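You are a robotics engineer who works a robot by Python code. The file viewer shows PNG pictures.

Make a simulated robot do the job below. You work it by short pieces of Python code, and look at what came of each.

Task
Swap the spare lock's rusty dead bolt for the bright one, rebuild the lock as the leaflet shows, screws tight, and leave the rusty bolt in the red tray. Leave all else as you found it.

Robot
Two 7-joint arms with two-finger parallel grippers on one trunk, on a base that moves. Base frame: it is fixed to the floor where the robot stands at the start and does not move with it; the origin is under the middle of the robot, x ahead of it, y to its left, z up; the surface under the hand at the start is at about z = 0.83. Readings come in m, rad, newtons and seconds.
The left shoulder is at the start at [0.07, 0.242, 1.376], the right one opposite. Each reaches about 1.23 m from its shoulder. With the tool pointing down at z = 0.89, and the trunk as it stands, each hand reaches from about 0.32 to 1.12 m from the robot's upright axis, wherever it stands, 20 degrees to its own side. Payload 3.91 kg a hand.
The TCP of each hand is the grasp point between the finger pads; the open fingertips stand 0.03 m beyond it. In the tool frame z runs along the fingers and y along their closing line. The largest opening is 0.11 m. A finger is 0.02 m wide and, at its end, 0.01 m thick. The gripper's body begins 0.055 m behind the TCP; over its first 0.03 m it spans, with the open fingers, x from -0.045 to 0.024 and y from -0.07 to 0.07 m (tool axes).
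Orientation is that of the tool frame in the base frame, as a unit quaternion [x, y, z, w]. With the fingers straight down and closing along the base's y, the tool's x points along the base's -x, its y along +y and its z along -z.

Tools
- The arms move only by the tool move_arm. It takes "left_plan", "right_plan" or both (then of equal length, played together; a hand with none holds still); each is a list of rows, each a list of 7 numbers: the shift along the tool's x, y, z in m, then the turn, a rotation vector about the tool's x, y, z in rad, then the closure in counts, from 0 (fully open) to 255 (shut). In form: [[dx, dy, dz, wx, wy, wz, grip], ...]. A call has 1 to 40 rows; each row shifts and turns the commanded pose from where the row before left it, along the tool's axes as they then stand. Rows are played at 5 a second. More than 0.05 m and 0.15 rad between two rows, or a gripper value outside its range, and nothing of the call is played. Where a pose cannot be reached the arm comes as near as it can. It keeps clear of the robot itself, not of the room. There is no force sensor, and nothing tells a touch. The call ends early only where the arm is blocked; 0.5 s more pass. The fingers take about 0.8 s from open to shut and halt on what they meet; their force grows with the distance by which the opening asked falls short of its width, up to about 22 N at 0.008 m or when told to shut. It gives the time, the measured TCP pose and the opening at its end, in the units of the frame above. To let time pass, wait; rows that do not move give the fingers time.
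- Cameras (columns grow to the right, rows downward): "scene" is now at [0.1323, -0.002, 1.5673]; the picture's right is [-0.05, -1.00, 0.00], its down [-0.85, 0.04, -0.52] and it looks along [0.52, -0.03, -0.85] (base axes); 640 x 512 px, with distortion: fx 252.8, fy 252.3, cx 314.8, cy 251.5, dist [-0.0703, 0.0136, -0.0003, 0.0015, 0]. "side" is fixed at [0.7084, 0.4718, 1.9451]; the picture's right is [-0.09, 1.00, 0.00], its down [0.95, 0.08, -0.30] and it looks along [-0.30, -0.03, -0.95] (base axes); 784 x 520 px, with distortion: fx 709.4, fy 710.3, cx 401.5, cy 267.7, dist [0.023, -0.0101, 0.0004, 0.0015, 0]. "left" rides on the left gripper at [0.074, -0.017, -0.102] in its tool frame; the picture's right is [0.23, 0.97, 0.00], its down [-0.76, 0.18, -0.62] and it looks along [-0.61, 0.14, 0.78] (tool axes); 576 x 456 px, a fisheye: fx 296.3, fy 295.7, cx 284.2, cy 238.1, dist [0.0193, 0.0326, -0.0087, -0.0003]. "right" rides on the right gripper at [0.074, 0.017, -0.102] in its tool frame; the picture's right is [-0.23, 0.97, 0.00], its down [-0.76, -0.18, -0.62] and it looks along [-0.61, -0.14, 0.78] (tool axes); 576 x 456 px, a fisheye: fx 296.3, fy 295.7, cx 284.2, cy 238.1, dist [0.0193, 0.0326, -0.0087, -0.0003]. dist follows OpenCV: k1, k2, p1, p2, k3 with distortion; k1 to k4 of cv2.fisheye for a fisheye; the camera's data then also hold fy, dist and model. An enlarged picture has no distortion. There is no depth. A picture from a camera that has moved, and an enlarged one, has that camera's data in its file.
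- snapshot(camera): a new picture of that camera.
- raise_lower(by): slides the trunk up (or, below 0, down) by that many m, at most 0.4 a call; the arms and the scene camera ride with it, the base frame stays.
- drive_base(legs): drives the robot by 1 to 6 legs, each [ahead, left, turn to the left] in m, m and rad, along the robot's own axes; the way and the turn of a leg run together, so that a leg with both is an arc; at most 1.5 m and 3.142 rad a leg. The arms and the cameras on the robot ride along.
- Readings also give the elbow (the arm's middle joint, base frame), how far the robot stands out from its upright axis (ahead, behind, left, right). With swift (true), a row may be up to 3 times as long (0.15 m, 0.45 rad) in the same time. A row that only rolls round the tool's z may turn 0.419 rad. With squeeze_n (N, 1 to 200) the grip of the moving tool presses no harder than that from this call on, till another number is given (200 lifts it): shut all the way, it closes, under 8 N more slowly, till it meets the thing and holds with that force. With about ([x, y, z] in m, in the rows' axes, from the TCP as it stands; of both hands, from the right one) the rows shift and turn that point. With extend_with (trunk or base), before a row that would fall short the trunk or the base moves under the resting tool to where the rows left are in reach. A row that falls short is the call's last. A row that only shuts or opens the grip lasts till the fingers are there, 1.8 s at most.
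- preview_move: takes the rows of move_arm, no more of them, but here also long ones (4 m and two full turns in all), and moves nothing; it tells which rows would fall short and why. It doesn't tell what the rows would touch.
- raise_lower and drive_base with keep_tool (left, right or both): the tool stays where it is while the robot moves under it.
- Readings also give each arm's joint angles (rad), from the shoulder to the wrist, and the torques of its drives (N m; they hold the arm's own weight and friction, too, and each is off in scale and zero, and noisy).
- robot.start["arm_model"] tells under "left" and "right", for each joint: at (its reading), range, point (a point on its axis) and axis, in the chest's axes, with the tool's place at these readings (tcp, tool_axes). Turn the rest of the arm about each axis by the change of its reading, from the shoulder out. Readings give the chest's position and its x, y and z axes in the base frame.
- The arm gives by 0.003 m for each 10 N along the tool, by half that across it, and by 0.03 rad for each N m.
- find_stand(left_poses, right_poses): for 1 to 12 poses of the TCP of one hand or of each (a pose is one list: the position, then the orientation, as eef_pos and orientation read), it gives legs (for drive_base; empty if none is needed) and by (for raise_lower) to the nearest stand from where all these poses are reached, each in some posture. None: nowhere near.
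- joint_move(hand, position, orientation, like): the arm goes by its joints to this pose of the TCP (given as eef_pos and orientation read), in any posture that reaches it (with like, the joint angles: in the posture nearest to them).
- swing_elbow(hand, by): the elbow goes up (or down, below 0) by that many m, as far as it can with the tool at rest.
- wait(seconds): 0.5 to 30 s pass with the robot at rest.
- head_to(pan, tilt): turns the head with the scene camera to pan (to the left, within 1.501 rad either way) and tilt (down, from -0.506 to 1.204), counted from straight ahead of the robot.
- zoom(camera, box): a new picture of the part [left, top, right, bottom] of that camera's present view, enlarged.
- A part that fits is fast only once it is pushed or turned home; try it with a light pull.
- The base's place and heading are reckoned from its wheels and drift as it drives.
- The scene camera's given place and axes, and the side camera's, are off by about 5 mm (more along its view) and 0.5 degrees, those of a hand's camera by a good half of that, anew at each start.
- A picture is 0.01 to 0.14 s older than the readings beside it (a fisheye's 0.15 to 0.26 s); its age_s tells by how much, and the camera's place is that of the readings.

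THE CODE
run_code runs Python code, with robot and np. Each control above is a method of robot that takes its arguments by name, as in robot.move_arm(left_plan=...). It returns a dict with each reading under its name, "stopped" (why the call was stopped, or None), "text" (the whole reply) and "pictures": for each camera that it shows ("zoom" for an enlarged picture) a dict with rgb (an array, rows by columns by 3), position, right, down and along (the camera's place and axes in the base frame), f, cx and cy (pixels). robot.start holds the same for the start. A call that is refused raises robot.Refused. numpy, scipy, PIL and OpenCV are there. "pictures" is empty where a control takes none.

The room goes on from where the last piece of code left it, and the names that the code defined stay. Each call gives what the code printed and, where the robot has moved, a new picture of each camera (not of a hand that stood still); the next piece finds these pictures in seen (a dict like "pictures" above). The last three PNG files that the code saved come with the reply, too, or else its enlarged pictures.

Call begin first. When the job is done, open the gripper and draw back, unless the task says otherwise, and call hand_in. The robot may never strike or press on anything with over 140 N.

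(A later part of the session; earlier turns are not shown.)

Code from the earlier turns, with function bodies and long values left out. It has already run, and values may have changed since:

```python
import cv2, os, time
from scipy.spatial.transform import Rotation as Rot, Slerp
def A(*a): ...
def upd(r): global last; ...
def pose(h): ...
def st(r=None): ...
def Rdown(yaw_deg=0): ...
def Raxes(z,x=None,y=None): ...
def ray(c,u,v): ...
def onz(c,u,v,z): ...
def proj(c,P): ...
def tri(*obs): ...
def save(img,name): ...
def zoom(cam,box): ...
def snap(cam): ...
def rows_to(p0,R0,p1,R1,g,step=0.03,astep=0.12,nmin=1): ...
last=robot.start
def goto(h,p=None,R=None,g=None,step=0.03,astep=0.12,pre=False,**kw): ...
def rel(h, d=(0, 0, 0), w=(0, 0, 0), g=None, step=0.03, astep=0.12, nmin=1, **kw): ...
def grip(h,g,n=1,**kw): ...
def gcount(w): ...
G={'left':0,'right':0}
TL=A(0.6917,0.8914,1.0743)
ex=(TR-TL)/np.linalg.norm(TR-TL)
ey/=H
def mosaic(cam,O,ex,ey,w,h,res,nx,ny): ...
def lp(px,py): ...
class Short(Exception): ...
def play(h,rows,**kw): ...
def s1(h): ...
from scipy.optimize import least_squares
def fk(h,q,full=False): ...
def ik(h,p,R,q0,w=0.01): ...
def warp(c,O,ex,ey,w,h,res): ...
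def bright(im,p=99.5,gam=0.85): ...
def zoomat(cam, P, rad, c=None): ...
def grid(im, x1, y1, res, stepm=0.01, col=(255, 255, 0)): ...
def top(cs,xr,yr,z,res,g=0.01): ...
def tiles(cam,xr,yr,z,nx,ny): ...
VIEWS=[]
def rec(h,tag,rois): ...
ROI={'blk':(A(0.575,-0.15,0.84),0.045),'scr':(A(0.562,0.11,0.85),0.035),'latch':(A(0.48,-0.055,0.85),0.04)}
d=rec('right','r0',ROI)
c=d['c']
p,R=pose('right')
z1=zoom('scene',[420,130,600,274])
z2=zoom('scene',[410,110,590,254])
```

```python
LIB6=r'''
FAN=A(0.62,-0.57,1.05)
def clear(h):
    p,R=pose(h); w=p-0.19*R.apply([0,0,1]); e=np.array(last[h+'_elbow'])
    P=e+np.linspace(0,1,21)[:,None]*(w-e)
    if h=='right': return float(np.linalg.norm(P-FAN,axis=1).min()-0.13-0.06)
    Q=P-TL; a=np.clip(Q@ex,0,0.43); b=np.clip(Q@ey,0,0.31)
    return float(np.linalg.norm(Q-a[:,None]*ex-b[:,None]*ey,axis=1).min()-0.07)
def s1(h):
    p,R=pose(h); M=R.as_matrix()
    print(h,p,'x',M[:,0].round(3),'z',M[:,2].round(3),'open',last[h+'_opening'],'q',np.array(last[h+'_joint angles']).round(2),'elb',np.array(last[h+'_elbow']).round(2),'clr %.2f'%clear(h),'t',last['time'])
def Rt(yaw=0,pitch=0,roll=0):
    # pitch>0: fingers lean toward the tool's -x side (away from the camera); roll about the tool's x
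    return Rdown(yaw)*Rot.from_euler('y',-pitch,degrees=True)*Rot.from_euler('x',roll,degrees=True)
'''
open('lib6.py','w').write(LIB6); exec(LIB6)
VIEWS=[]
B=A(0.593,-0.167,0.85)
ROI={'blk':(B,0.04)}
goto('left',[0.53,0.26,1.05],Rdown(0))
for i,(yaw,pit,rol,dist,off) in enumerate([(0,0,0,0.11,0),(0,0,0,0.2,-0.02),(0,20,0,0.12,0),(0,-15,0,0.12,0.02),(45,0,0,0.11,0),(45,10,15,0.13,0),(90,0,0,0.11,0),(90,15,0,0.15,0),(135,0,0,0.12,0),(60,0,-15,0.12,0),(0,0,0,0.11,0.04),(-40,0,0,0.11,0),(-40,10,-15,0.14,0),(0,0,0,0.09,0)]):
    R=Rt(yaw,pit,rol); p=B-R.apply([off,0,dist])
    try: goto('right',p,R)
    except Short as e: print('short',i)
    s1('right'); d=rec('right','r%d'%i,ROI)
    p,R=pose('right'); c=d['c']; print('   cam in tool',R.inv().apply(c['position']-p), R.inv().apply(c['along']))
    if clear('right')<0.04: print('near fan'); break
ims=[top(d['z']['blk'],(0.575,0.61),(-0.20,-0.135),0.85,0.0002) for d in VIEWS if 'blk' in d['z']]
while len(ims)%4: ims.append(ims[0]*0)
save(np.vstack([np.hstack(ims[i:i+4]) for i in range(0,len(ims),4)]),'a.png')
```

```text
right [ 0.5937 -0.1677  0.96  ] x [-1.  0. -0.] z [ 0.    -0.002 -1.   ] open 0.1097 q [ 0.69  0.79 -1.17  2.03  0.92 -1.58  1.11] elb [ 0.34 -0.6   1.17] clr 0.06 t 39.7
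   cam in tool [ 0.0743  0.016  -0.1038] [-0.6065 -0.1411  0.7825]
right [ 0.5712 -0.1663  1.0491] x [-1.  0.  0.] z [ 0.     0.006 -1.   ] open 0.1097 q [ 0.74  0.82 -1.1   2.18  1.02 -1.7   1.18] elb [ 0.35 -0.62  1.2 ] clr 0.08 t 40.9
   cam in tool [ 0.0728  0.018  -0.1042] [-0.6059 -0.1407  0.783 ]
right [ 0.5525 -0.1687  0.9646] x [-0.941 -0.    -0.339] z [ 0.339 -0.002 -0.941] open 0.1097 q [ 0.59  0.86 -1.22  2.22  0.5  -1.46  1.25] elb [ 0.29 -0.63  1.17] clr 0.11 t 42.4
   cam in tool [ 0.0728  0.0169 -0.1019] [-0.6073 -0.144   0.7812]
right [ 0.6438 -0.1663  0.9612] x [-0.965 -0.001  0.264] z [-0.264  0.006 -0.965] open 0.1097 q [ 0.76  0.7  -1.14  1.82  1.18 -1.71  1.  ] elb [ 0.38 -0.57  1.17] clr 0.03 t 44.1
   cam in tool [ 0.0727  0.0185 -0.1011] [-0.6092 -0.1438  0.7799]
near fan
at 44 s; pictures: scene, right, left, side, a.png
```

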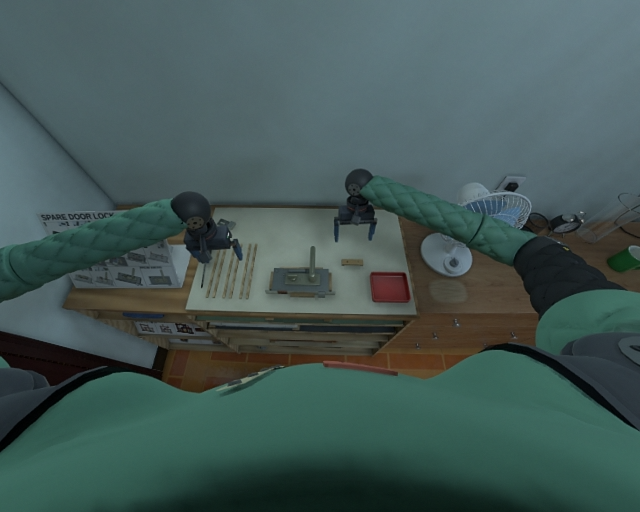

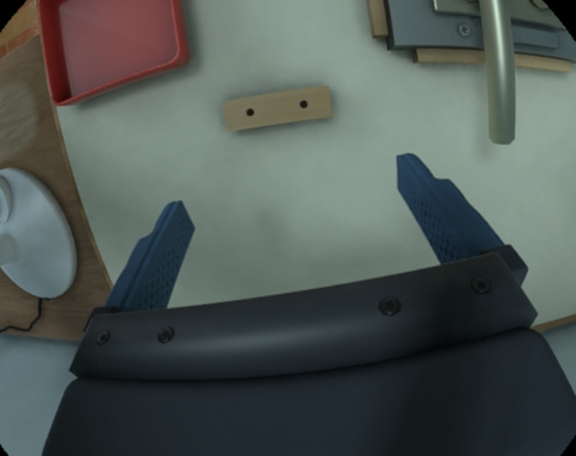

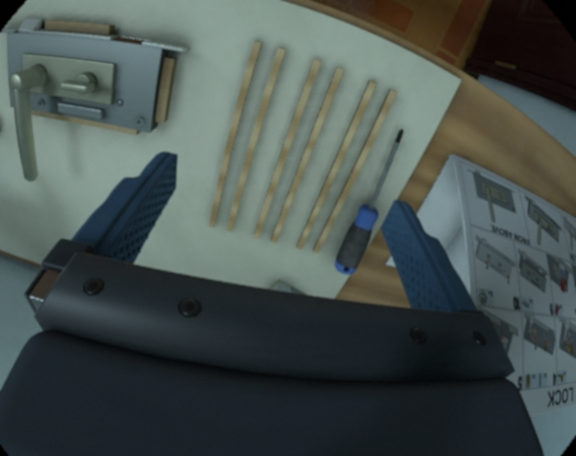

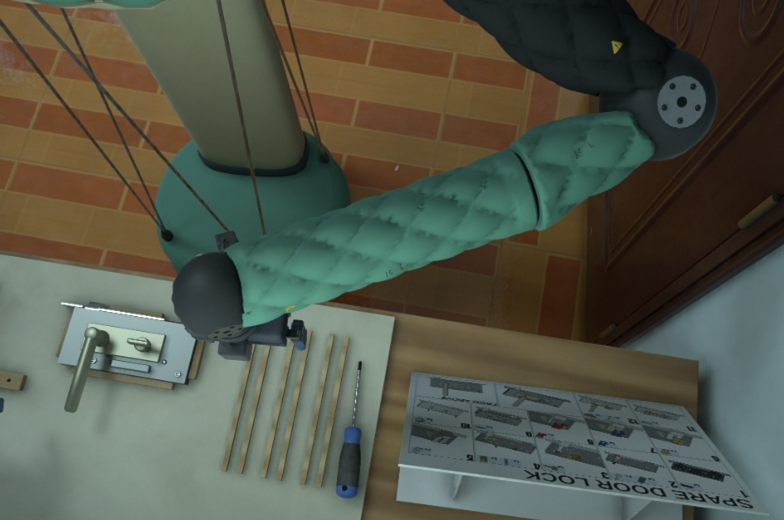

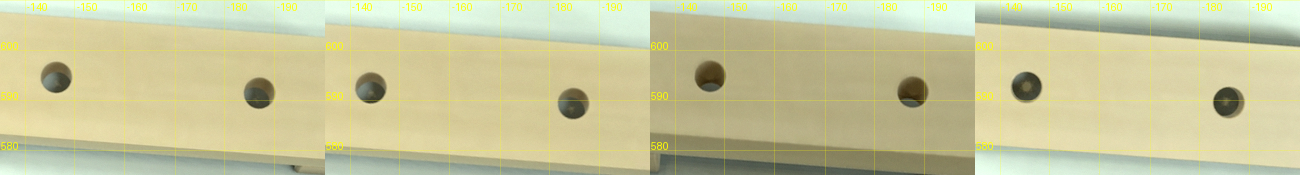

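```python
goto('right',[0.60,-0.15,1.03],Rdown(0))
r=upd(robot.drive_base(legs=[[-0.08,0,0]])); print(r['text']); s1('right'); s1('left')
r=upd(robot.swing_elbow(hand='right',by=0.08)); s1('right')
goto('right',[0.60,-0.167,0.97],Rdown(0)); s1('right')
```

```text
time: 46.7
left_eef_pos: [0.4459, 0.2611, 1.0518]
left_orientation: [0.0, 1.0, -0.002, 0.003]
left_opening: 0.1102
left_joint angles: [0.808, 1.077, -1.237, 2.274, 1.075, -1.517, 1.15]
left_joint torques: [24.29, 19.11, 16.36, 9.11, -0.25, -0.13, 0.09]
left_elbow: [0.2041, 0.7011, 1.285]
right_eef_pos: [0.5134, -0.1483, 1.0291]
right_orientation: [0.001, 1.0, -0.003, 0.006]
right_opening: 0.1097
right_joint angles: [0.761, 0.773, -1.148, 2.098, 0.983, -1.677, 1.169]
right_joint torques: [30.45, 8.51, 16.75, 10.6, 0.23, -0.44, -0.72]
right_elbow: [0.2846, -0.5951, 1.1867]
trunk travel left (down, up): [-0.921, 0.019]
robot x, y, heading: [-0.0831, 0.0032, -0.001]
stands out: [0.65, 0.27, 0.789, 0.686]
chest position: [-0.076, 0.0005, 1.4738]
chest axes: [[1.0, -0.0002, -0.0041], [0.0002, 1.0, -0.0008], [0.0041, 0.0008, 1.0]]
head pan, tilt: [-0.052, 1.012]
right [ 0.5134 -0.1483  1.0291] x [-1.     0.002 -0.012] z [ 0.012 -0.006 -1.   ] open 0.1097 q [ 0.76  0.77 -1.15  2.1   0.98 -1.68  1.17] elb [ 0.28 -0.6   1.19] clr 0.13 t 46.7
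left [0.4459 0.2611 1.0518] x [-1.    -0.    -0.006] z [ 0.006 -0.004 -1.   ] open 0.1102 q [ 0.81  1.08 -1.24  2.27  1.08 -1.52  1.15] elb [0.2  0.7  1.28] clr 0.27 t 46.7
right [ 0.5175 -0.148   1.0281] x [-1.     0.002 -0.01 ] z [ 0.01  -0.006 -1.   ] open 0.1097 q [ 1.01  0.82 -1.44  2.1   1.08 -1.51  1.27] elb [ 0.33 -0.62  1.27] clr 0.14 t 48.1
right [ 0.6005 -0.1685  0.9706] x [-1.     0.002  0.   ] z [ 0.  0. -1.] open 0.1097 q [ 1.    0.77 -1.45  1.87  1.09 -1.42  1.11] elb [ 0.34 -0.59  1.25] clr 0.09 t 49.5
at 50 s; pictures: scene, right, left, side
```

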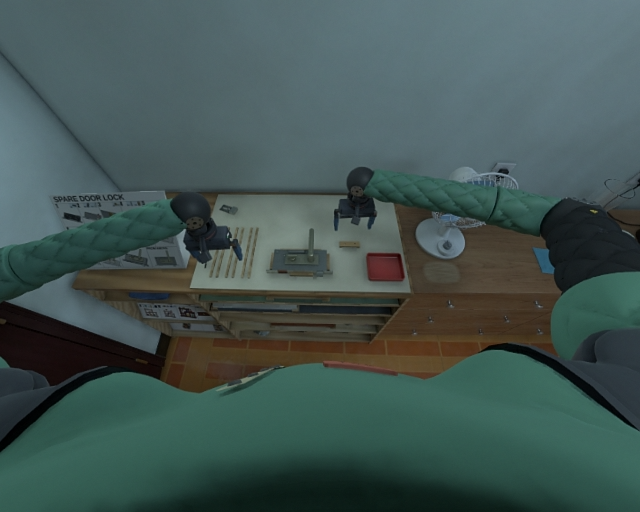

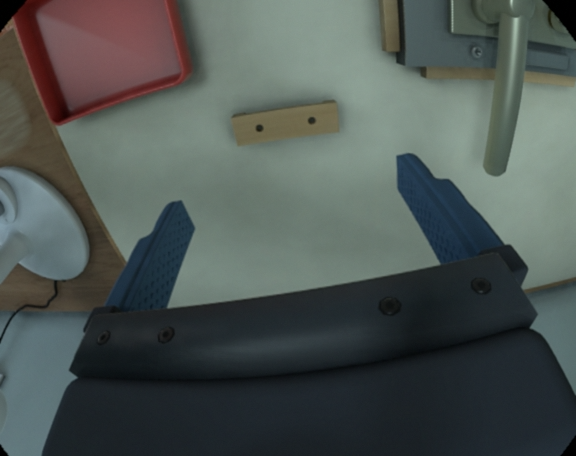

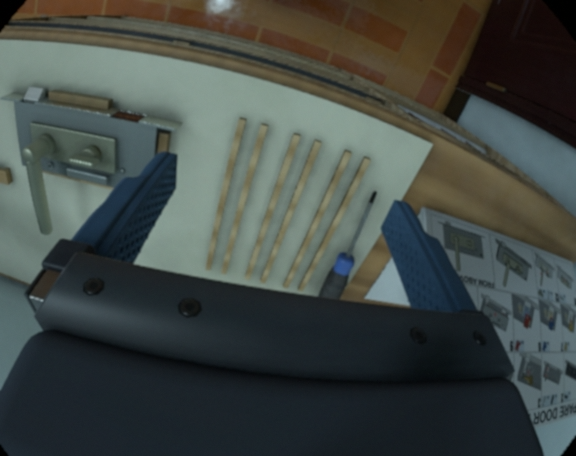

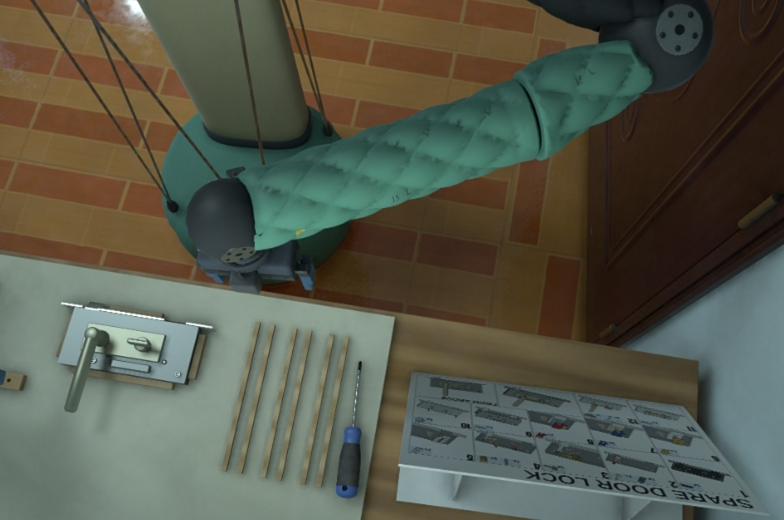

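```python
def circ_fit(c,P,rad,res=0.00005,sign=1,span=0.35,it=3,ret=False):
    # fit a circle edge (dark inside if sign=1) on the level plane through P; returns centre on that plane
    P=np.array(P,float).copy(); g=cv2.GaussianBlur(c['rgb'].astype(np.float32),(0,0),0.8)
    th=np.linspace(0,2*np.pi,72,endpoint=False); D=np.c_[np.cos(th),np.sin(th),0*th]
    for k in range(it):
        rs=np.arange(rad*(1-span),rad*(1+span),res)
        uv=proj(c,(P+rs[None,:,None]*D[:,None,:]).reshape(-1,3)).reshape(72,len(rs),2).astype(np.float32)
        pr=cv2.remap(g,uv[...,0],uv[...,1],cv2.INTER_LINEAR).mean(2)
        from scipy.ndimage import gaussian_filter1d
        dd=gaussian_filter1d(pr,2,axis=1,order=1); dd=np.abs(dd) if sign==0 else sign*dd
        j=dd.argmax(1); E=P+rs[j][:,None]*D
        s=least_squares(lambda x:np.hypot(E[:,0]-x[0],E[:,1]-x[1])-x[2],[P[0],P[1],rad],loss='cauchy',f_scale=0.0001,x_scale=0.001)
        P[:2]=s.x[:2]; rad=s.x[2]; span=max(span*0.6,0.15)
    return P,rad,float(np.median(np.abs(s.fun)))
def holes(c,z=0.85):
    res=0.0002; im,m=warp(c,A(0.615,-0.125,z),A(0,-1,0),A(-1,0,0),0.085,0.045,res)
    g=im.astype(np.float32).mean(2)
    T=np.ones((50,50),np.float32); cv2.circle(T,(25,25),15,0,-1)
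    M=cv2.matchTemplate(g,T,cv2.TM_CCOEFF_NORMED)
    dx,dy=202,16
    MM=M[:-dy,:-dx]+M[dy:,dx:]; v,u=np.unravel_index(MM.argmax(),MM.shape)
    out=[]
    for uu,vv in ((u,v),(u+dx,v+dy)):
        out.append(circ_fit(c,A(0.615-(vv+25)*res,-0.125-(uu+25)*res,z),0.003))
    return out
c0=None
for i in range(10):
    if i in (1,2,3): play('right',[[0]*7])
    elif i in (4,5,6): play('right',[[0.02,0,-0.02,0,0,0,0],[-0.02,0,0.02,0,0,0,0]])
    elif i>6: play('right',[[0,0.0005,0,0,0,0,0]])
    c=snap('right'); z=zoom('right',[240,85,336,161])
    if c0 is None: c0=z
    zz=dict(c0); zz['rgb']=z['rgb']
    print(i,pose('right')[0],c['position'],'fixedcam',holes(zz)[0][0]*1000,'givencam',holes(z)[0][0]*1000)
```

```text
0 [ 0.6005 -0.1685  0.9706] [ 0.5261 -0.1506  1.0737] fixedcam [ 593.0072 -144.8625  850.    ] givencam [ 593.0072 -144.8625  850.    ]
1 [ 0.6006 -0.1685  0.9704] [ 0.5262 -0.1506  1.0734] fixedcam [ 593.1745 -144.7823  850.    ] givencam [ 593.2705 -144.8273  850.    ]
2 [ 0.6006 -0.1684  0.9703] [ 0.5263 -0.1505  1.0734] fixedcam [ 592.8328 -144.8134  850.    ] givencam [ 593.0093 -144.7563  850.    ]
3 [ 0.6004 -0.1685  0.9705] [ 0.5261 -0.1506  1.0735] fixedcam [ 593.0212 -144.8764  850.    ] givencam [ 593.0772 -144.9287  850.    ]
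4 [ 0.6002 -0.1684  0.9706] [ 0.5258 -0.1505  1.0737] fixedcam [ 593.5006 -144.8834  850.    ] givencam [ 593.26   -144.8192  850.    ]
5 [ 0.6005 -0.1672  0.97  ] [ 0.5273 -0.1493  1.0729] fixedcam [ 593.4088 -145.5082  850.    ] givencam [ 594.4081 -144.2093  850.    ]
6 [ 0.6016 -0.1683  0.969 ] [ 0.5284 -0.1509  1.073 ] fixedcam [ 594.2454 -145.1375  850.    ] givencam [ 595.8686 -145.6859  850.    ]
7 [ 0.6005 -0.1671  0.9708] [ 0.5278 -0.1511  1.0733] fixedcam [ 593.3041 -144.5502  850.    ] givencam [ 595.0679 -144.9489  850.    ]
8 [ 0.6005 -0.167   0.9708] [ 0.5279 -0.151   1.0733] fixedcam [ 593.0045 -145.4885  850.    ] givencam [ 594.8605 -145.7774  850.    ]
9 [ 0.6011 -0.1668  0.9681] [ 0.5271 -0.1495  1.0734] fixedcam [ 593.3211 -145.4215  850.    ] givencam [ 594.2675 -144.3976  850.    ]
at 55 s; pictures: scene, side, 130_zoom.png, 133_zoom.png, 136_zoom.png
```

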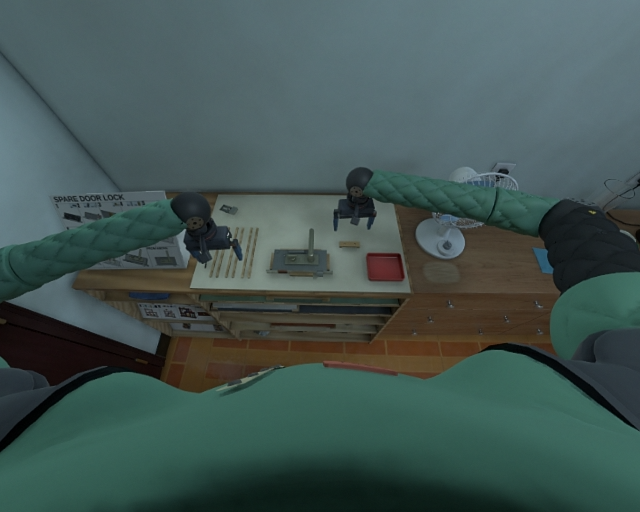

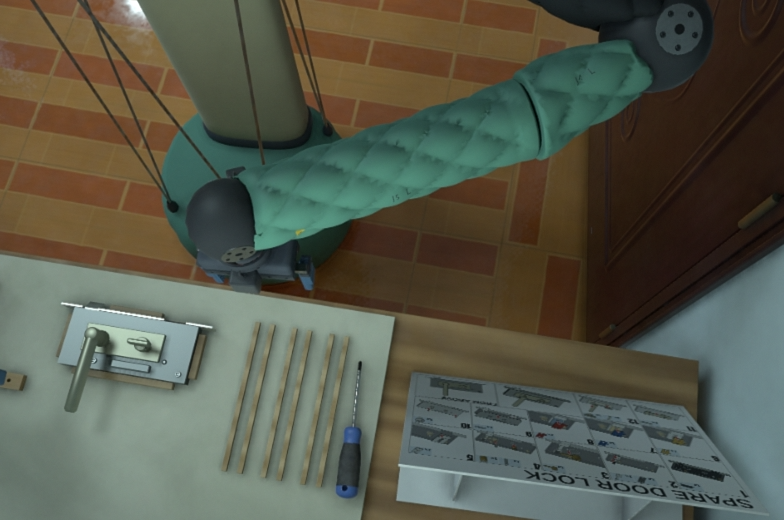

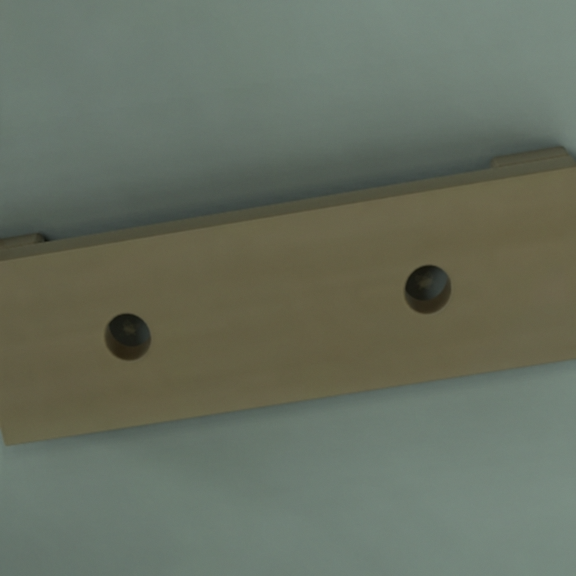

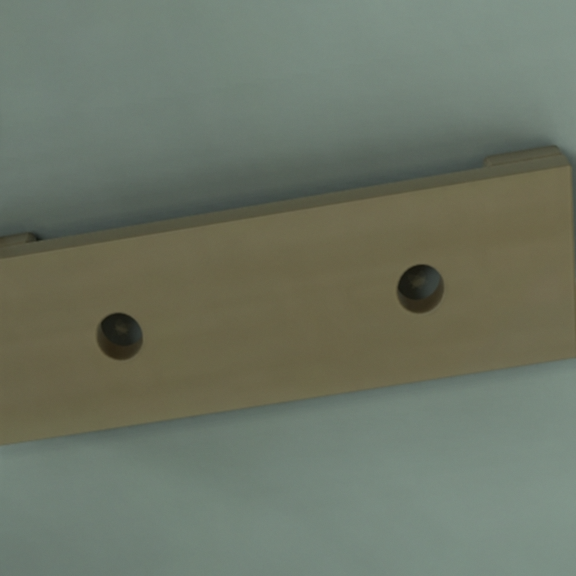

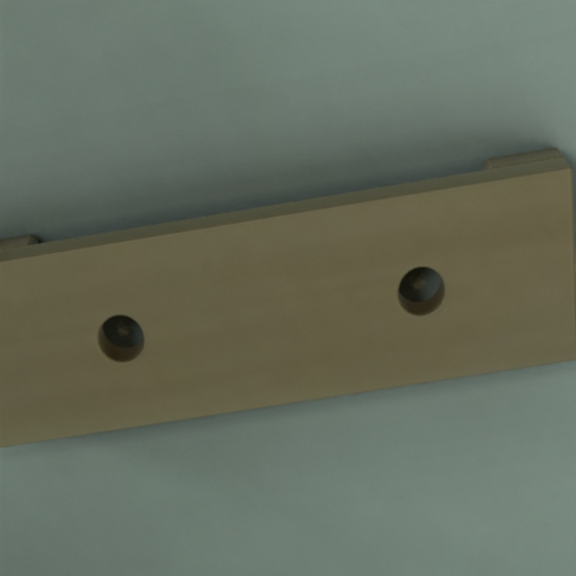

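```python
LIB7=r'''
def circ_fit(c,P,rad,res=0.00005,sign=1,span=0.35,it=3,ret=False):
    from scipy.ndimage import gaussian_filter1d
    P=np.array(P,float).copy(); g=cv2.GaussianBlur(c['rgb'].astype(np.float32),(0,0),0.8)
    th=np.linspace(0,2*np.pi,72,endpoint=False); D=np.c_[np.cos(th),np.sin(th),0*th]
    for k in range(it):
        rs=np.arange(rad*(1-span),rad*(1+span),res)
        uv=proj(c,(P+rs[None,:,None]*D[:,None,:]).reshape(-1,3)).reshape(72,len(rs),2).astype(np.float32)
        pr=cv2.remap(g,uv[...,0],uv[...,1],cv2.INTER_LINEAR).mean(2)
        dd=gaussian_filter1d(pr,2,axis=1,order=1); dd=np.abs(dd) if sign==0 else sign*dd
        j=dd.argmax(1); E=P+rs[j][:,None]*D
        s=least_squares(lambda x:np.hypot(E[:,0]-x[0],E[:,1]-x[1])-x[2],[P[0],P[1],rad],loss='cauchy',f_scale=0.0001,x_scale=0.001)
        P[:2]=s.x[:2]; rad=s.x[2]; span=max(span*0.6,0.15)
    return P,rad,float(np.median(np.abs(s.fun)))
def sync(h):
    CMD[h]=pose(h); RES[h]=[]
def resid(h):
    p,R=pose(h); pc,Rc=CMD[h]
    return np.r_[p-pc,(R*Rc.inv()).as_rotvec()]
def advance(h,rows):
    p,R=CMD[h]
    for r in rows:
        p=p+R.apply(r[:3]); R=R*Rot.from_rotvec(r[3:6])
    CMD[h]=(p,R)
def play(h,rows,**kw):
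    r=None
    for i in range(0,len(rows),40):
        r=upd(robot.move_arm(**{h+'_plan':rows[i:i+40]},**kw))
        extra=[l for l in r['text'].split('\n') if not any(l.startswith(k) for k in ('time:','left_','right_','trunk travel','robot x','stands out','chest','head pan','left joints allow','right joints allow'))]
        if extra: print('NOTE',extra)
        if r['stopped'] or any('short' in l for l in extra):
            sync(h); st(); raise Short(str(r['stopped'])+str(extra))
        advance(h,rows[i:i+40])
    RES[h].append(resid(h))
    return r
def goto(h,p=None,R=None,g=None,step=0.03,astep=0.12,pre=False,nmin=1,hold=0,**kw):
    p0,R0=CMD[h]
    p=p0 if p is None else np.array(p,float); R=R0 if R is None else R
    gg=G[h] if g is None else g
    rows=rows_to(p0,R0,p,R,gg,step,astep,nmin)+[[0,0,0,0,0,0,gg]]*hold
    if pre: 
        r=robot.preview_move(**{h+'_plan':rows[:40]}); print(r['text']); return r
    G[h]=gg
    return play(h,rows,**kw)
def rel(h,d=(0,0,0),w=(0,0,0),**kw):
    p0,R0=CMD[h]
    return goto(h,p0+np.array(d,float),Rot.from_rotvec(w)*R0,**kw)
def s1(h):
    p,R=CMD[h]; M=R.as_matrix(); e=resid(h)*1000
    print(h,'cmd',(p*1000).round(1),'x',M[:,0].round(3),'z',M[:,2].round(3),'err mm',e[:3].round(1),'mrad',e[3:].round(0),'open',last[h+'_opening'],'q',np.array(last[h+'_joint angles']).round(2),'elb',np.array(last[h+'_elbow']).round(2),'clr %.2f'%clear(h),'t',last['time'])
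def rec(h,tag,rois):
    c=snap(h); p,R=pose(h)
    d={'h':h,'tag':tag,'p':p,'R':R,'cmd':CMD[h],'q':np.array(last[h+'_joint angles']),'c':c,'z':{}}
    for k,(P,rad) in rois.items():
        uv=proj(c,P)
        if 15<uv[0]<560 and 15<uv[1]<330: d['z'][k]=zoomat(h,P,rad,c)
    VIEWS.append(d); return d
'''
open('lib7.py','w').write(LIB7); exec(LIB7)
CMD={};RES={}; sync('left'); sync('right')
VIEWS=[]
B=A(0.592,-0.165,0.85); ROI={'blk':(B,0.04)}
for i,(yaw,pit,rol,dist,off) in enumerate([(0,0,0,0.11,0),(0,0,0,0.2,-0.02),(0,20,0,0.12,0),(0,-12,0,0.12,0.01),(45,0,0,0.11,0),(45,10,15,0.13,0),(90,0,0,0.11,0),(90,15,0,0.15,0),(135,0,0,0.12,0),(60,0,-15,0.12,0),(0,0,0,0.11,-0.04),(-40,0,0,0.11,0),(-40,10,-15,0.14,0),(0,0,0,0.09,0)]):
    R=Rt(yaw,pit,rol); p=B-R.apply([off,0,dist])
    try: goto('right',p,R,hold=2)
    except Short as e: print('short',i)
    s1('right'); d=rec('right','r%d'%i,ROI)
    if clear('right')<0.04: print('near fan'); break
ims=[top(d['z']['blk'],(0.575,0.61),(-0.20,-0.135),0.85,0.0002) for d in VIEWS if 'blk' in d['z']]
while len(ims)%4: ims.append(ims[0]*0)
save(np.vstack([np.hstack(ims[i:i+4]) for i in range(0,len(ims),4)]),'a.png')
```

```text
right cmd [ 592. -165.  960.] x [-1.  0. -0.] z [ 0. -0. -1.] err mm [-0.6  0.3  2.3] mrad [-0. -2.  0.] open 0.1097 q [ 0.98  0.77 -1.45  1.87  1.07 -1.42  1.12] elb [ 0.34 -0.59  1.25] clr 0.10 t 55.9
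right cmd [ 572. -165. 1050.] x [-1.  0.  0.] z [ 0.  0. -1.] err mm [-0.5  1.8  1.8] mrad [ 0. -2. -2.] open 0.1097 q [ 1.05  0.82 -1.4   2.01  1.15 -1.52  1.18] elb [ 0.34 -0.61  1.28] clr 0.13 t 57.3
right cmd [ 551.  -165.   962.8] x [-0.94   0.    -0.342] z [ 0.342  0.    -0.94 ] err mm [-2.6  0.5  2. ] mrad [-0.  3.  2.] open 0.1097 q [ 0.92  0.85 -1.49  2.08  0.64 -1.32  1.33] elb [ 0.3  -0.63  1.24] clr 0.13 t 58.4
right cmd [ 626.7 -165.   965.3] x [-0.978  0.     0.208] z [-0.208  0.    -0.978] err mm [-2.   1.2  2.1] mrad [2. 3. 4.] open 0.1097 q [ 1.03  0.7  -1.43  1.71  1.31 -1.52  0.99] elb [ 0.37 -0.56  1.25] clr 0.08 t 60.3
right cmd [ 592. -165.  960.] x [-0.707 -0.707 -0.   ] z [ 0.  0. -1.] err mm [-1.3  0.7  3.3] mrad [-3.  1.  0.] open 0.1097 q [ 1.06  0.77 -1.54  1.87  1.11 -1.37  0.36] elb [ 0.35 -0.59  1.28] clr 0.10 t 62.3
right cmd [ 552.8 -156.6  973.7] x [-0.696 -0.696 -0.174] z [ 0.302 -0.064 -0.951] err mm [-1.8 -0.3  2.3] mrad [-1.  1.  5.] open 0.1097 q [ 1.03  0.81 -1.6   2.07  0.71 -1.38  0.61] elb [ 0.33 -0.61  1.27] clr 0.13 t 63.5
right cmd [ 592. -165.  960.] x [ 0. -1.  0.] z [-0. -0. -1.] err mm [-1.5  0.5  1.2] mrad [ 0. -0.  4.] open 0.1097 q [ 1.17  0.77 -1.69  1.87  1.16 -1.29 -0.39] elb [ 0.37 -0.59  1.31] clr 0.11 t 65.6
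right cmd [ 592.  -203.8  994.9] x [ 0.    -0.966 -0.259] z [-0.     0.259 -0.966] err mm [ 0.1 -0.6  2.7] mrad [ 1. -5.  2.] open 0.1097 q [ 1.14  0.92 -1.61  1.92  1.33 -1.08 -0.58] elb [ 0.31 -0.65  1.33] clr 0.09 t 67.0
right cmd [ 592. -165.  970.] x [ 0.707 -0.707 -0.   ] z [-0.  0. -1.] err mm [-1.  -0.4  0.8] mrad [-1.  3.  4.] open 0.1097 q [ 1.23  0.77 -1.75  1.88  1.19 -1.26 -1.16] elb [ 0.38 -0.59  1.33] clr 0.11 t 69.0
right cmd [ 618.9 -180.5  965.9] x [-0.5   -0.866 -0.   ] z [-0.224  0.129 -0.966] err mm [-0.9  0.8  1.8] mrad [ 4. -3. -2.] open 0.1097 q [ 1.14  0.77 -1.6   1.72  1.48 -1.31 -0.11] elb [ 0.37 -0.59  1.31] clr 0.08 t 72.0
right cmd [ 552. -165.  960.] x [-1. -0.  0.] z [-0.  0. -1.] err mm [-1.3  0.6  2.4] mrad [-0.  4. -2.] open 0.1097 q [ 1.07  0.81 -1.6   1.96  1.09 -1.35  1.22] elb [ 0.34 -0.61  1.28] clr 0.11 t 74.3
right cmd [ 592. -165.  960.] x [-0.766  0.643 -0.   ] z [ 0. -0. -1.] err mm [0.2 1.2 1.9] mrad [-2.  5.  0.] open 0.1097 q [ 1.03  0.77 -1.5   1.87  1.1  -1.39  1.83] elb [ 0.35 -0.59  1.26] clr 0.09 t 76.0
right cmd [ 550.7 -177.7  983.2] x [-0.754  0.633 -0.174] z [ 0.295  0.09  -0.951] err mm [-0.6 -0.1  1.9] mrad [-1.  4.  3.] open 0.1097 q [ 0.95  0.91 -1.49  2.1   0.77 -1.23  1.96] elb [ 0.29 -0.64  1.27] clr 0.13 t 77.3
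right cmd [ 592. -165.  940.] x [-1. -0.  0.] z [-0. -0. -1.] err mm [-0.6 -0.1  2. ] mrad [ 2.  4. -0.] open 0.1097 q [ 1.1   0.76 -1.63  1.85  1.12 -1.3   1.15] elb [ 0.36 -0.59  1.29] clr 0.09 t 79.2
at 79 s; pictures: scene, right, side, a.png
```

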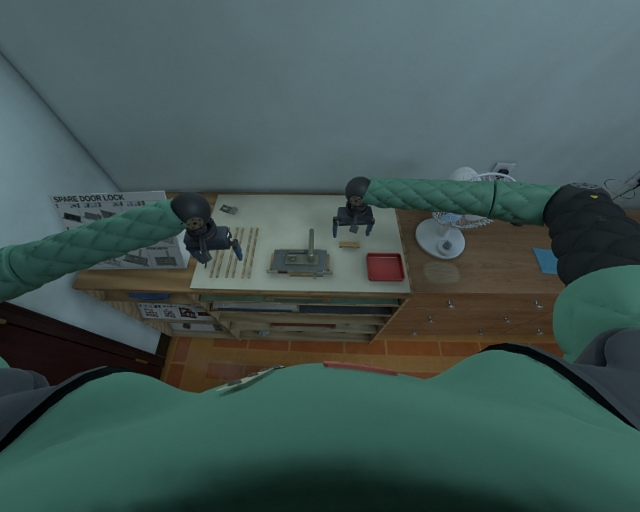

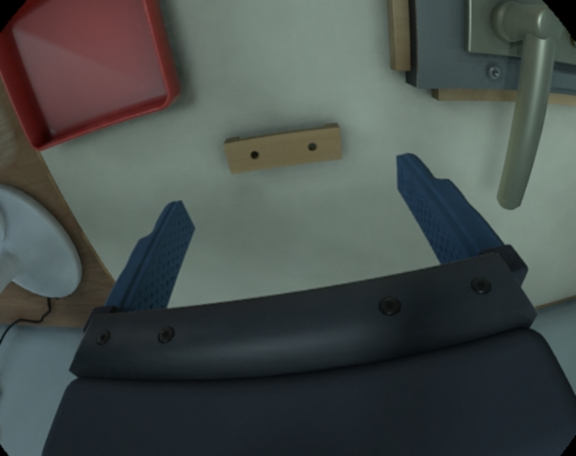

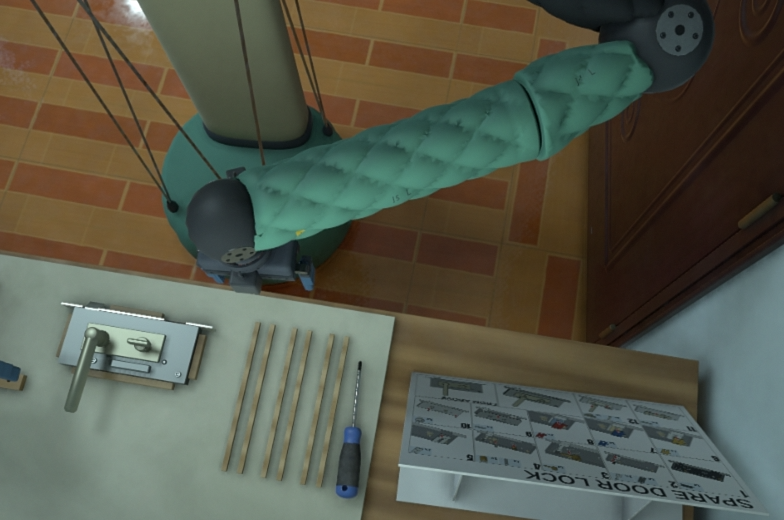

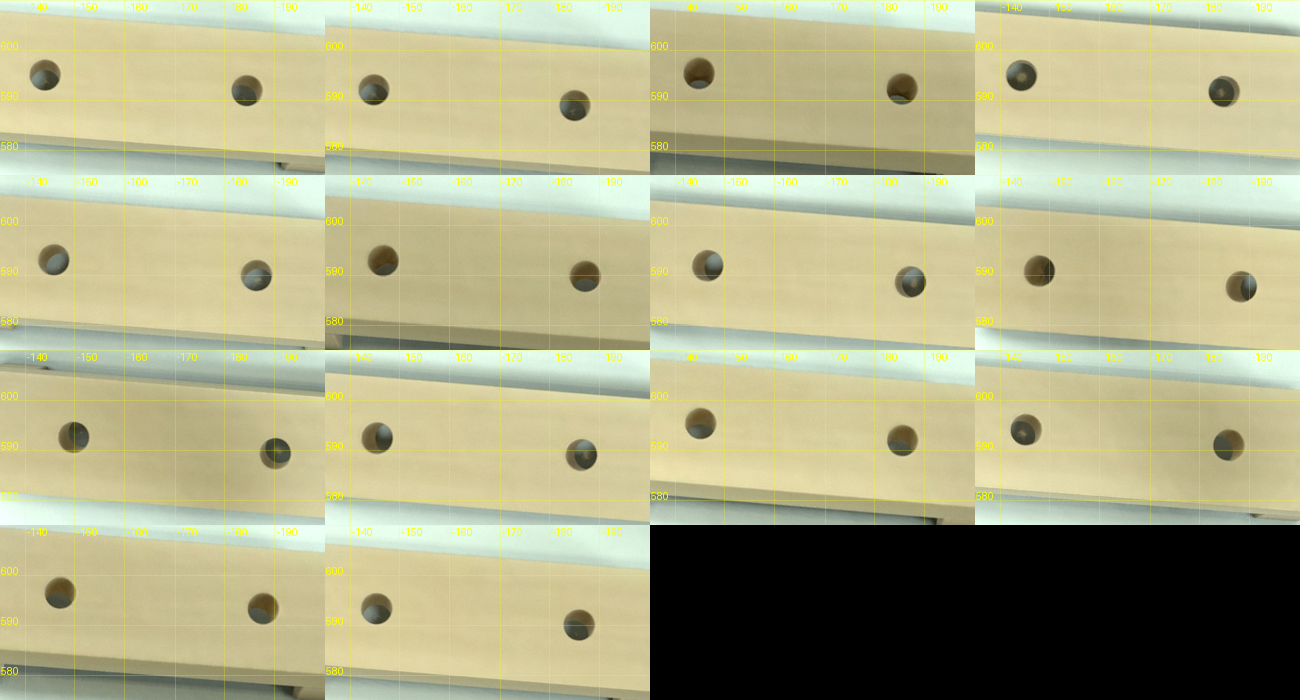

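```python
def camR(c):
    M=np.c_[c['right'],c['down'],c['along']]; return Rot.from_matrix(M)
def setcam(c,p,R):
    d=dict(c); M=R.as_matrix(); d['position']=np.array(p); d['right']=M[:,0]; d['down']=M[:,1]; d['along']=M[:,2]; return d
def getobs(views):
    O=[]
    for d in views:
        if 'blk' not in d['z']: continue
        z=d['z']['blk']; hs=holes(z)
        d['uv']=np.array([proj(z,h[0]) for h in hs]); d['hr']=[h[1] for h in hs]; O.append(d)
    return O
def handeye(O,mode,t0,R0,H0):
    def f(x):
        t=t0+x[:3]; Rc=R0*Rot.from_rotvec(x[3:6]); Hs=H0+x[6:].reshape(2,3); out=[]
        for d in O:
            z=d['z']['blk']
            if mode=='cmd': p,R=d['cmd']
            elif mode=='read': p,R=d['p'],d['R']
            else: R=camR(z)*R0.inv(); p=z['position']-R.apply(t0)
            c=setcam(z,p+R.apply(t),R*Rc)
            dist=np.linalg.norm(Hs.mean(0)-c['position'])
            e=(proj(c,Hs)-d['uv'])/z['f']*dist*1000
            out+=list(e.mean(0)/0.6)+list((e[0]-e[1])/0.12)
        return np.r_[out,x[:3]/0.003,x[3:6]/0.005]
    s=least_squares(f,np.zeros(12),x_scale=0.001)
    e=s.fun[:-6].reshape(-1,4); cov=np.linalg.inv(s.jac.T@s.jac)
    print(mode,'rms mm',np.sqrt((e[:,:2]**2).mean())*0.6,'diff',np.sqrt((e[:,2:]**2).mean())*0.12,'x',s.x[:6]*1000,'sd',np.sqrt(np.diag(cov))[:9]*1000)
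    print('  holes',(H0+s.x[6:].reshape(2,3))*1000)
    return t0+s.x[:3],R0*Rot.from_rotvec(s.x[3:6]),H0+s.x[6:].reshape(2,3),e
OR=getobs([d for d in VIEWS if d['h']=='right'])
t0R=np.mean([d['R'].inv().apply(d['c']['position']-d['p']) for d in OR],0); R0R=Rot.concatenate([d['R'].inv()*camR(d['c']) for d in OR]).mean()
print(t0R,R0R.as_matrix().T)
H0=np.array([[0.593,-0.145,0.85],[0.590,-0.185,0.85]])
for m in ('read','cam','cmd'): sol=handeye(OR,m,t0R,R0R,H0)
print(sol[3]*[0.6,0.6,.12,.12])
solR=sol
```

```text
[ 0.0735  0.0166 -0.103 ] [[-0.2275  0.9738 -0.0009]
 [-0.7617 -0.1785 -0.6229]
 [-0.6067 -0.141   0.7823]]
read rms mm 0.5702764594035097 diff 0.09784424252283022 x [-0.6708 -0.7218  2.3003  0.8627 -5.4541 -4.8118] sd [0.7953 0.7096 1.5711 2.8033 3.3856 4.1288 0.2066 0.2019 0.7314]
  holes [[ 593.9618 -147.1201  848.5681]
 [ 590.7875 -187.4088  848.8364]]
cam rms mm 0.8546589656947806 diff 0.12293635121107653 x [-0.6473 -2.0255  2.2606 -1.3644 -2.5515  0.7292] sd [0.7957 0.7083 1.5711 2.8094 3.3881 4.1507 0.2064 0.2014 0.7291]
  holes [[ 594.0804 -147.6558  850.6388]
 [ 590.8558 -187.6178  850.6733]]
cmd rms mm 0.5033148180266451 diff 0.09592052207815342 x [-0.1546 -1.6249  1.2201  0.4601 -2.0201 -1.2076] sd [0.7977 0.7107 1.5699 2.8014 3.3873 4.1335 0.2067 0.2016 0.7276]
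  holes [[ 594.8026 -147.6694  847.9866]
 [ 591.5175 -187.877   848.1676]]
[[ 0.1219  0.5382  0.0097  0.0852]
 [-0.2996  0.5288  0.046   0.134 ]
 [ 0.0951 -0.6741  0.1189 -0.0614]
 [-0.0107 -1.7691  0.0811 -0.0842]
 [ 0.2052 -0.5415 -0.0908  0.1969]
 [ 0.1545  0.2002  0.1485 -0.0402]
 [ 0.1048  0.0894  0.0556 -0.0577]
 [-0.9873 -0.1369  0.0598 -0.0458]
 [ 0.3807 -0.3291 -0.0127  0.0813]
 [ 0.0516  0.6489 -0.0839 -0.1511]
 [ 0.2126  0.4     0.1271 -0.0747]
 [ 0.0096  0.153  -0.08    0.1292]
 [-0.0725  0.5239 -0.1175  0.0138]
 [ 0.4411 -0.185  -0.0856  0.1142]]
at 79 s; pictures: none, as the robot has not moved
```

```python
HE={'right':(solR[0],solR[1])}
# right-hand views of the lock
RV=[]
for yaw,p in ((0,[0.56,-0.03,0.99]),(90,[0.54,0.0,0.99]),(45,[0.55,0.09,0.98])):
    goto('right',[CMD['right'][0][0],CMD['right'][0][1],0.99]); goto('right',p,Rt(yaw),hold=2); s1('right')
    RV.append((CMD['right'],tiles('right',(0.46,0.62),(-0.09,0.16),0.86,2,3)))
goto('right',[0.46,-0.33,1.08],Rt(0)); s1('right')
goto('left',[0.55,0.05,1.05],Rt(0)); s1('left')
for i,(yaw,pit,rol,dist,off) in enumerate([(0,0,0,0.11,0),(0,0,0,0.2,-0.02),(0,20,0,0.12,0),(0,-12,0,0.12,0.01),(-45,0,0,0.11,0),(-45,10,-15,0.13,0),(-90,0,0,0.11,0),(-90,15,0,0.15,0),(-135,0,0,0.12,0),(-60,0,15,0.12,0),(0,0,0,0.11,-0.04),(30,0,0,0.11,0),(30,10,15,0.14,0),(0,0,0,0.10,0)]):
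    R=Rt(yaw,pit,rol); p=B-R.apply([off,0,dist])
    try: goto('left',p,R,hold=2)
    except Short as e: print('short',i); break
    s1('left'); d=rec('left','l%d'%i,ROI)
OL=getobs([d for d in VIEWS if d['h']=='left'])
t0L=np.mean([d['R'].inv().apply(d['c']['position']-d['p']) for d in OL],0); R0L=Rot.concatenate([d['R'].inv()*camR(d['c']) for d in OL]).mean()
print(t0L,R0L.as_matrix().T)
for m in ('read','cam','cmd'): sol=handeye(OL,m,t0L,R0L,H0)
print(sol[3]*[0.6,0.6,.12,.12]); solL=sol; HE['left']=(solL[0],solL[1])
```

```text
right cmd [560. -30. 990.] x [-1.  0. -0.] z [ 0.  0. -1.] err mm [ 0.3 -1.4  1.1] mrad [ 4.  4. -2.] open 0.1097 q [ 1.13  0.58 -1.61  1.9   1.12 -1.43  1.36] elb [ 0.41 -0.51  1.27] clr 0.12 t 81.7
right cmd [540.   0. 990.] x [-0. -1.  0.] z [-0. -0. -1.] err mm [-0.8  1.   3. ] mrad [-1.  4.  3.] open 0.1097 q [ 1.29  0.51 -1.82  1.92  1.2  -1.31 -0.08] elb [ 0.45 -0.48  1.33] clr 0.15 t 85.3
right cmd [550.  90. 980.] x [-0.707 -0.707 -0.   ] z [ 0. -0. -1.] err mm [-0.9 -0.1  3. ] mrad [6. 2. 0.] open 0.1097 q [ 1.2   0.36 -1.71  1.8   1.16 -1.39  0.71] elb [ 0.47 -0.4   1.28] clr 0.13 t 87.6
right cmd [ 460. -330. 1080.] x [-1.  0. -0.] z [ 0.  0. -1.] err mm [0.3 0.  3. ] mrad [ 6.  4. -2.] open 0.1097 q [ 1.2   1.23 -1.61  2.26  1.22 -1.35  1.07] elb [ 0.19 -0.74  1.4 ] clr 0.17 t 91.7
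left cmd [ 550.   50. 1050.] x [-1. -0. -0.] z [ 0. -0. -1.] err mm [-0.1  0.8 -2.4] mrad [-2.  2. -0.] open 0.1102 q [ 0.92  0.61 -1.27  2.    1.04 -1.69  1.28] elb [0.36 0.52 1.2 ] clr 0.23 t 94.5
left cmd [ 592. -165.  960.] x [-1. -0. -0.] z [ 0.  0. -1.] err mm [-1.1  0.5 -3.2] mrad [-2.  2.  2.] open 0.1102 q [ 0.91  0.2  -1.37  1.58  0.92 -1.61  1.3 ] elb [0.42 0.31 1.15] clr 0.23 t 96.8
left cmd [ 572. -165. 1050.] x [-1.  0.  0.] z [ 0.  0. -1.] err mm [-2.2 -1.  -2.5] mrad [-2.  2.  2.] open 0.1102 q [ 0.96  0.21 -1.32  1.72  0.99 -1.74  1.38] elb [0.44 0.32 1.18] clr 0.22 t 98.2
left cmd [ 551.  -165.   962.8] x [-0.94   0.    -0.342] z [ 0.342  0.    -0.94 ] err mm [ 0.5  0.3 -2.8] mrad [ 7.  3. -5.] open 0.1102 q [ 0.92  0.24 -1.51  1.78  0.58 -1.58  1.5 ] elb [0.42 0.34 1.15] clr 0.22 t 99.5
left cmd [ 626.7 -165.   965.3] x [-0.978  0.     0.208] z [-0.208  0.    -0.978] err mm [-0.5  1.3 -2.6] mrad [-2.  3. -4.] open 0.1102 q [ 0.94  0.15 -1.31  1.41  1.13 -1.67  1.18] elb [0.43 0.29 1.16] clr 0.24 t 101.1
left cmd [ 592. -165.  960.] x [-0.707  0.707 -0.   ] z [ 0. -0. -1.] err mm [-0.5 -0.5 -2.5] mrad [-2.  1. -0.] open 0.1102 q [ 1.    0.21 -1.48  1.58  1.01 -1.53  0.57] elb [0.44 0.32 1.19] clr 0.22 t 102.9
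left cmd [ 552.8 -173.4  973.7] x [-0.696  0.696 -0.174] z [ 0.302  0.064 -0.951] err mm [-0.8  0.6 -3.4] mrad [-3. -0.  5.] open 0.1102 q [ 1.03  0.21 -1.6   1.75  0.71 -1.59  0.8 ] elb [0.45 0.32 1.2 ] clr 0.22 t 104.0
left cmd [ 592. -165.  960.] x [0. 1. 0.] z [-0.  0. -1.] err mm [-1.5 -0.8 -3. ] mrad [-0.  6. -3.] open 0.1102 q [ 1.12  0.21 -1.63  1.58  1.12 -1.42 -0.16] elb [0.47 0.32 1.24] clr 0.22 t 106.1
left cmd [ 592.  -126.2  994.9] x [ 0.     0.966 -0.259] z [-0.    -0.259 -0.966] err mm [-1.2  0.8 -2.8] mrad [4. 3. 1.] open 0.1102 q [ 1.09  0.38 -1.54  1.73  1.15 -1.24 -0.22] elb [0.45 0.41 1.23] clr 0.21 t 108.1
left cmd [ 592. -165.  970.] x [ 0.707  0.707 -0.   ] z [-0. -0. -1.] err mm [-1.1  0.1 -2.7] mrad [-2.  4. -1.] open 0.1102 q [ 1.2   0.21 -1.72  1.6   1.2  -1.36 -0.9 ] elb [0.49 0.32 1.28] clr 0.24 t 110.5
left cmd [ 618.9 -149.5  965.9] x [-0.5    0.866 -0.   ] z [-0.224 -0.129 -0.966] err mm [-0.1 -0.1 -1.6] mrad [2. 6. 6.] open 0.1102 q [ 1.08  0.24 -1.51  1.48  1.35 -1.41  0.17] elb [0.46 0.34 1.22] clr 0.22 t 113.4
left cmd [ 552. -165.  960.] x [-1.  0.  0.] z [-0. -0. -1.] err mm [-0.6  0.9 -3. ] mrad [0. 2. 4.] open 0.1102 q [ 1.    0.23 -1.52  1.66  1.   -1.54  1.43] elb [0.44 0.33 1.19] clr 0.22 t 115.8
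left cmd [ 592. -165.  960.] x [-0.866 -0.5   -0.   ] z [ 0.  0. -1.] err mm [-0.6  0.8 -2.9] mrad [ 3.  5. -2.] open 0.1102 q [ 0.95  0.2  -1.42  1.58  0.96 -1.58  1.85] elb [0.43 0.31 1.17] clr 0.23 t 117.4
left cmd [ 553.5 -145.4  983.2] x [-0.853 -0.492 -0.174] z [ 0.275 -0.14  -0.951] err mm [ 0.3 -0.7 -2.9] mrad [3. 5. 1.] open 0.1102 q [ 0.92  0.32 -1.46  1.84  0.69 -1.45  1.98] elb [0.41 0.38 1.17] clr 0.21 t 118.8
left cmd [ 592. -165.  950.] x [-1. -0. -0.] z [ 0. -0. -1.] err mm [-1.1  1.7 -2.3] mrad [-2.  4. -2.] open 0.1102 q [ 1.03  0.21 -1.53  1.57  1.04 -1.49  1.36] elb [0.45 0.32 1.2 ] clr 0.22 t 120.4
[ 0.0738 -0.0171 -0.1034] [[ 0.2272  0.9739 -0.    ]
 [-0.7621  0.1777 -0.6226]
 [-0.6063  0.1415  0.7826]]
read rms mm 0.6723895960359348 diff 0.09667086096915173 x [-1.9529 -1.1338  2.5111 -2.1324 -1.4265 -2.2295] sd [0.7681 0.7059 1.5769 2.7139 3.3914 4.194  0.2105 0.2135 0.711 ]
  holes [[ 593.2032 -147.9494  852.0148]
 [ 590.0354 -187.9984  852.1082]]
cam rms mm 0.6345791725480229 diff 0.12847604043400354 x [-1.6803  0.9314  0.8136  1.3863 -6.9287 -3.4988] sd [0.7663 0.7067 1.5778 2.7029 3.3873 4.1867 0.211  0.2133 0.7121]
  holes [[ 592.9866 -146.7963  852.6366]
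 [ 589.7527 -186.9572  852.7369]]
cmd rms mm 0.5681403910270696 diff 0.1235488695755978 x [-3.0573  0.0291  3.517   0.8575 -6.1075 -1.9492] sd [0.7675 0.7031 1.5778 2.7223 3.404  4.1859 0.2106 0.2137 0.7101]
  holes [[ 594.6799 -148.4583  854.7168]
 [ 591.4503 -188.3172  854.7464]]
[[-0.4159 -0.1339 -0.0512  0.0069]
 [-0.2602 -1.2937  0.1536  0.0842]
 [-0.3586  0.8401 -0.2214  0.2717]
 [-0.2385 -0.4181  0.0196 -0.0175]
 [ 0.9446 -0.3366 -0.1039 -0.2386]
 [-0.4127  0.4107 -0.1453 -0.0674]
 [ 0.0332  0.858  -0.051   0.2261]
 [ 0.1277 -0.6256  0.0083 -0.2046]
 [-0.1778  0.6318  0.0556 -0.0722]
 [ 0.2389  0.2131  0.0266 -0.0976]
 [ 0.9     0.4644  0.0016 -0.1618]
 [ 0.3662  1.0248  0.0262 -0.0197]
 [-0.8268 -0.0063 -0.0809  0.053 ]
 [ 0.105  -0.3347  0.0029  0.1623]]
at 120 s; pictures: scene, right, left, side, 245_zoom.png, 248_zoom.png, 251_zoom.png
```

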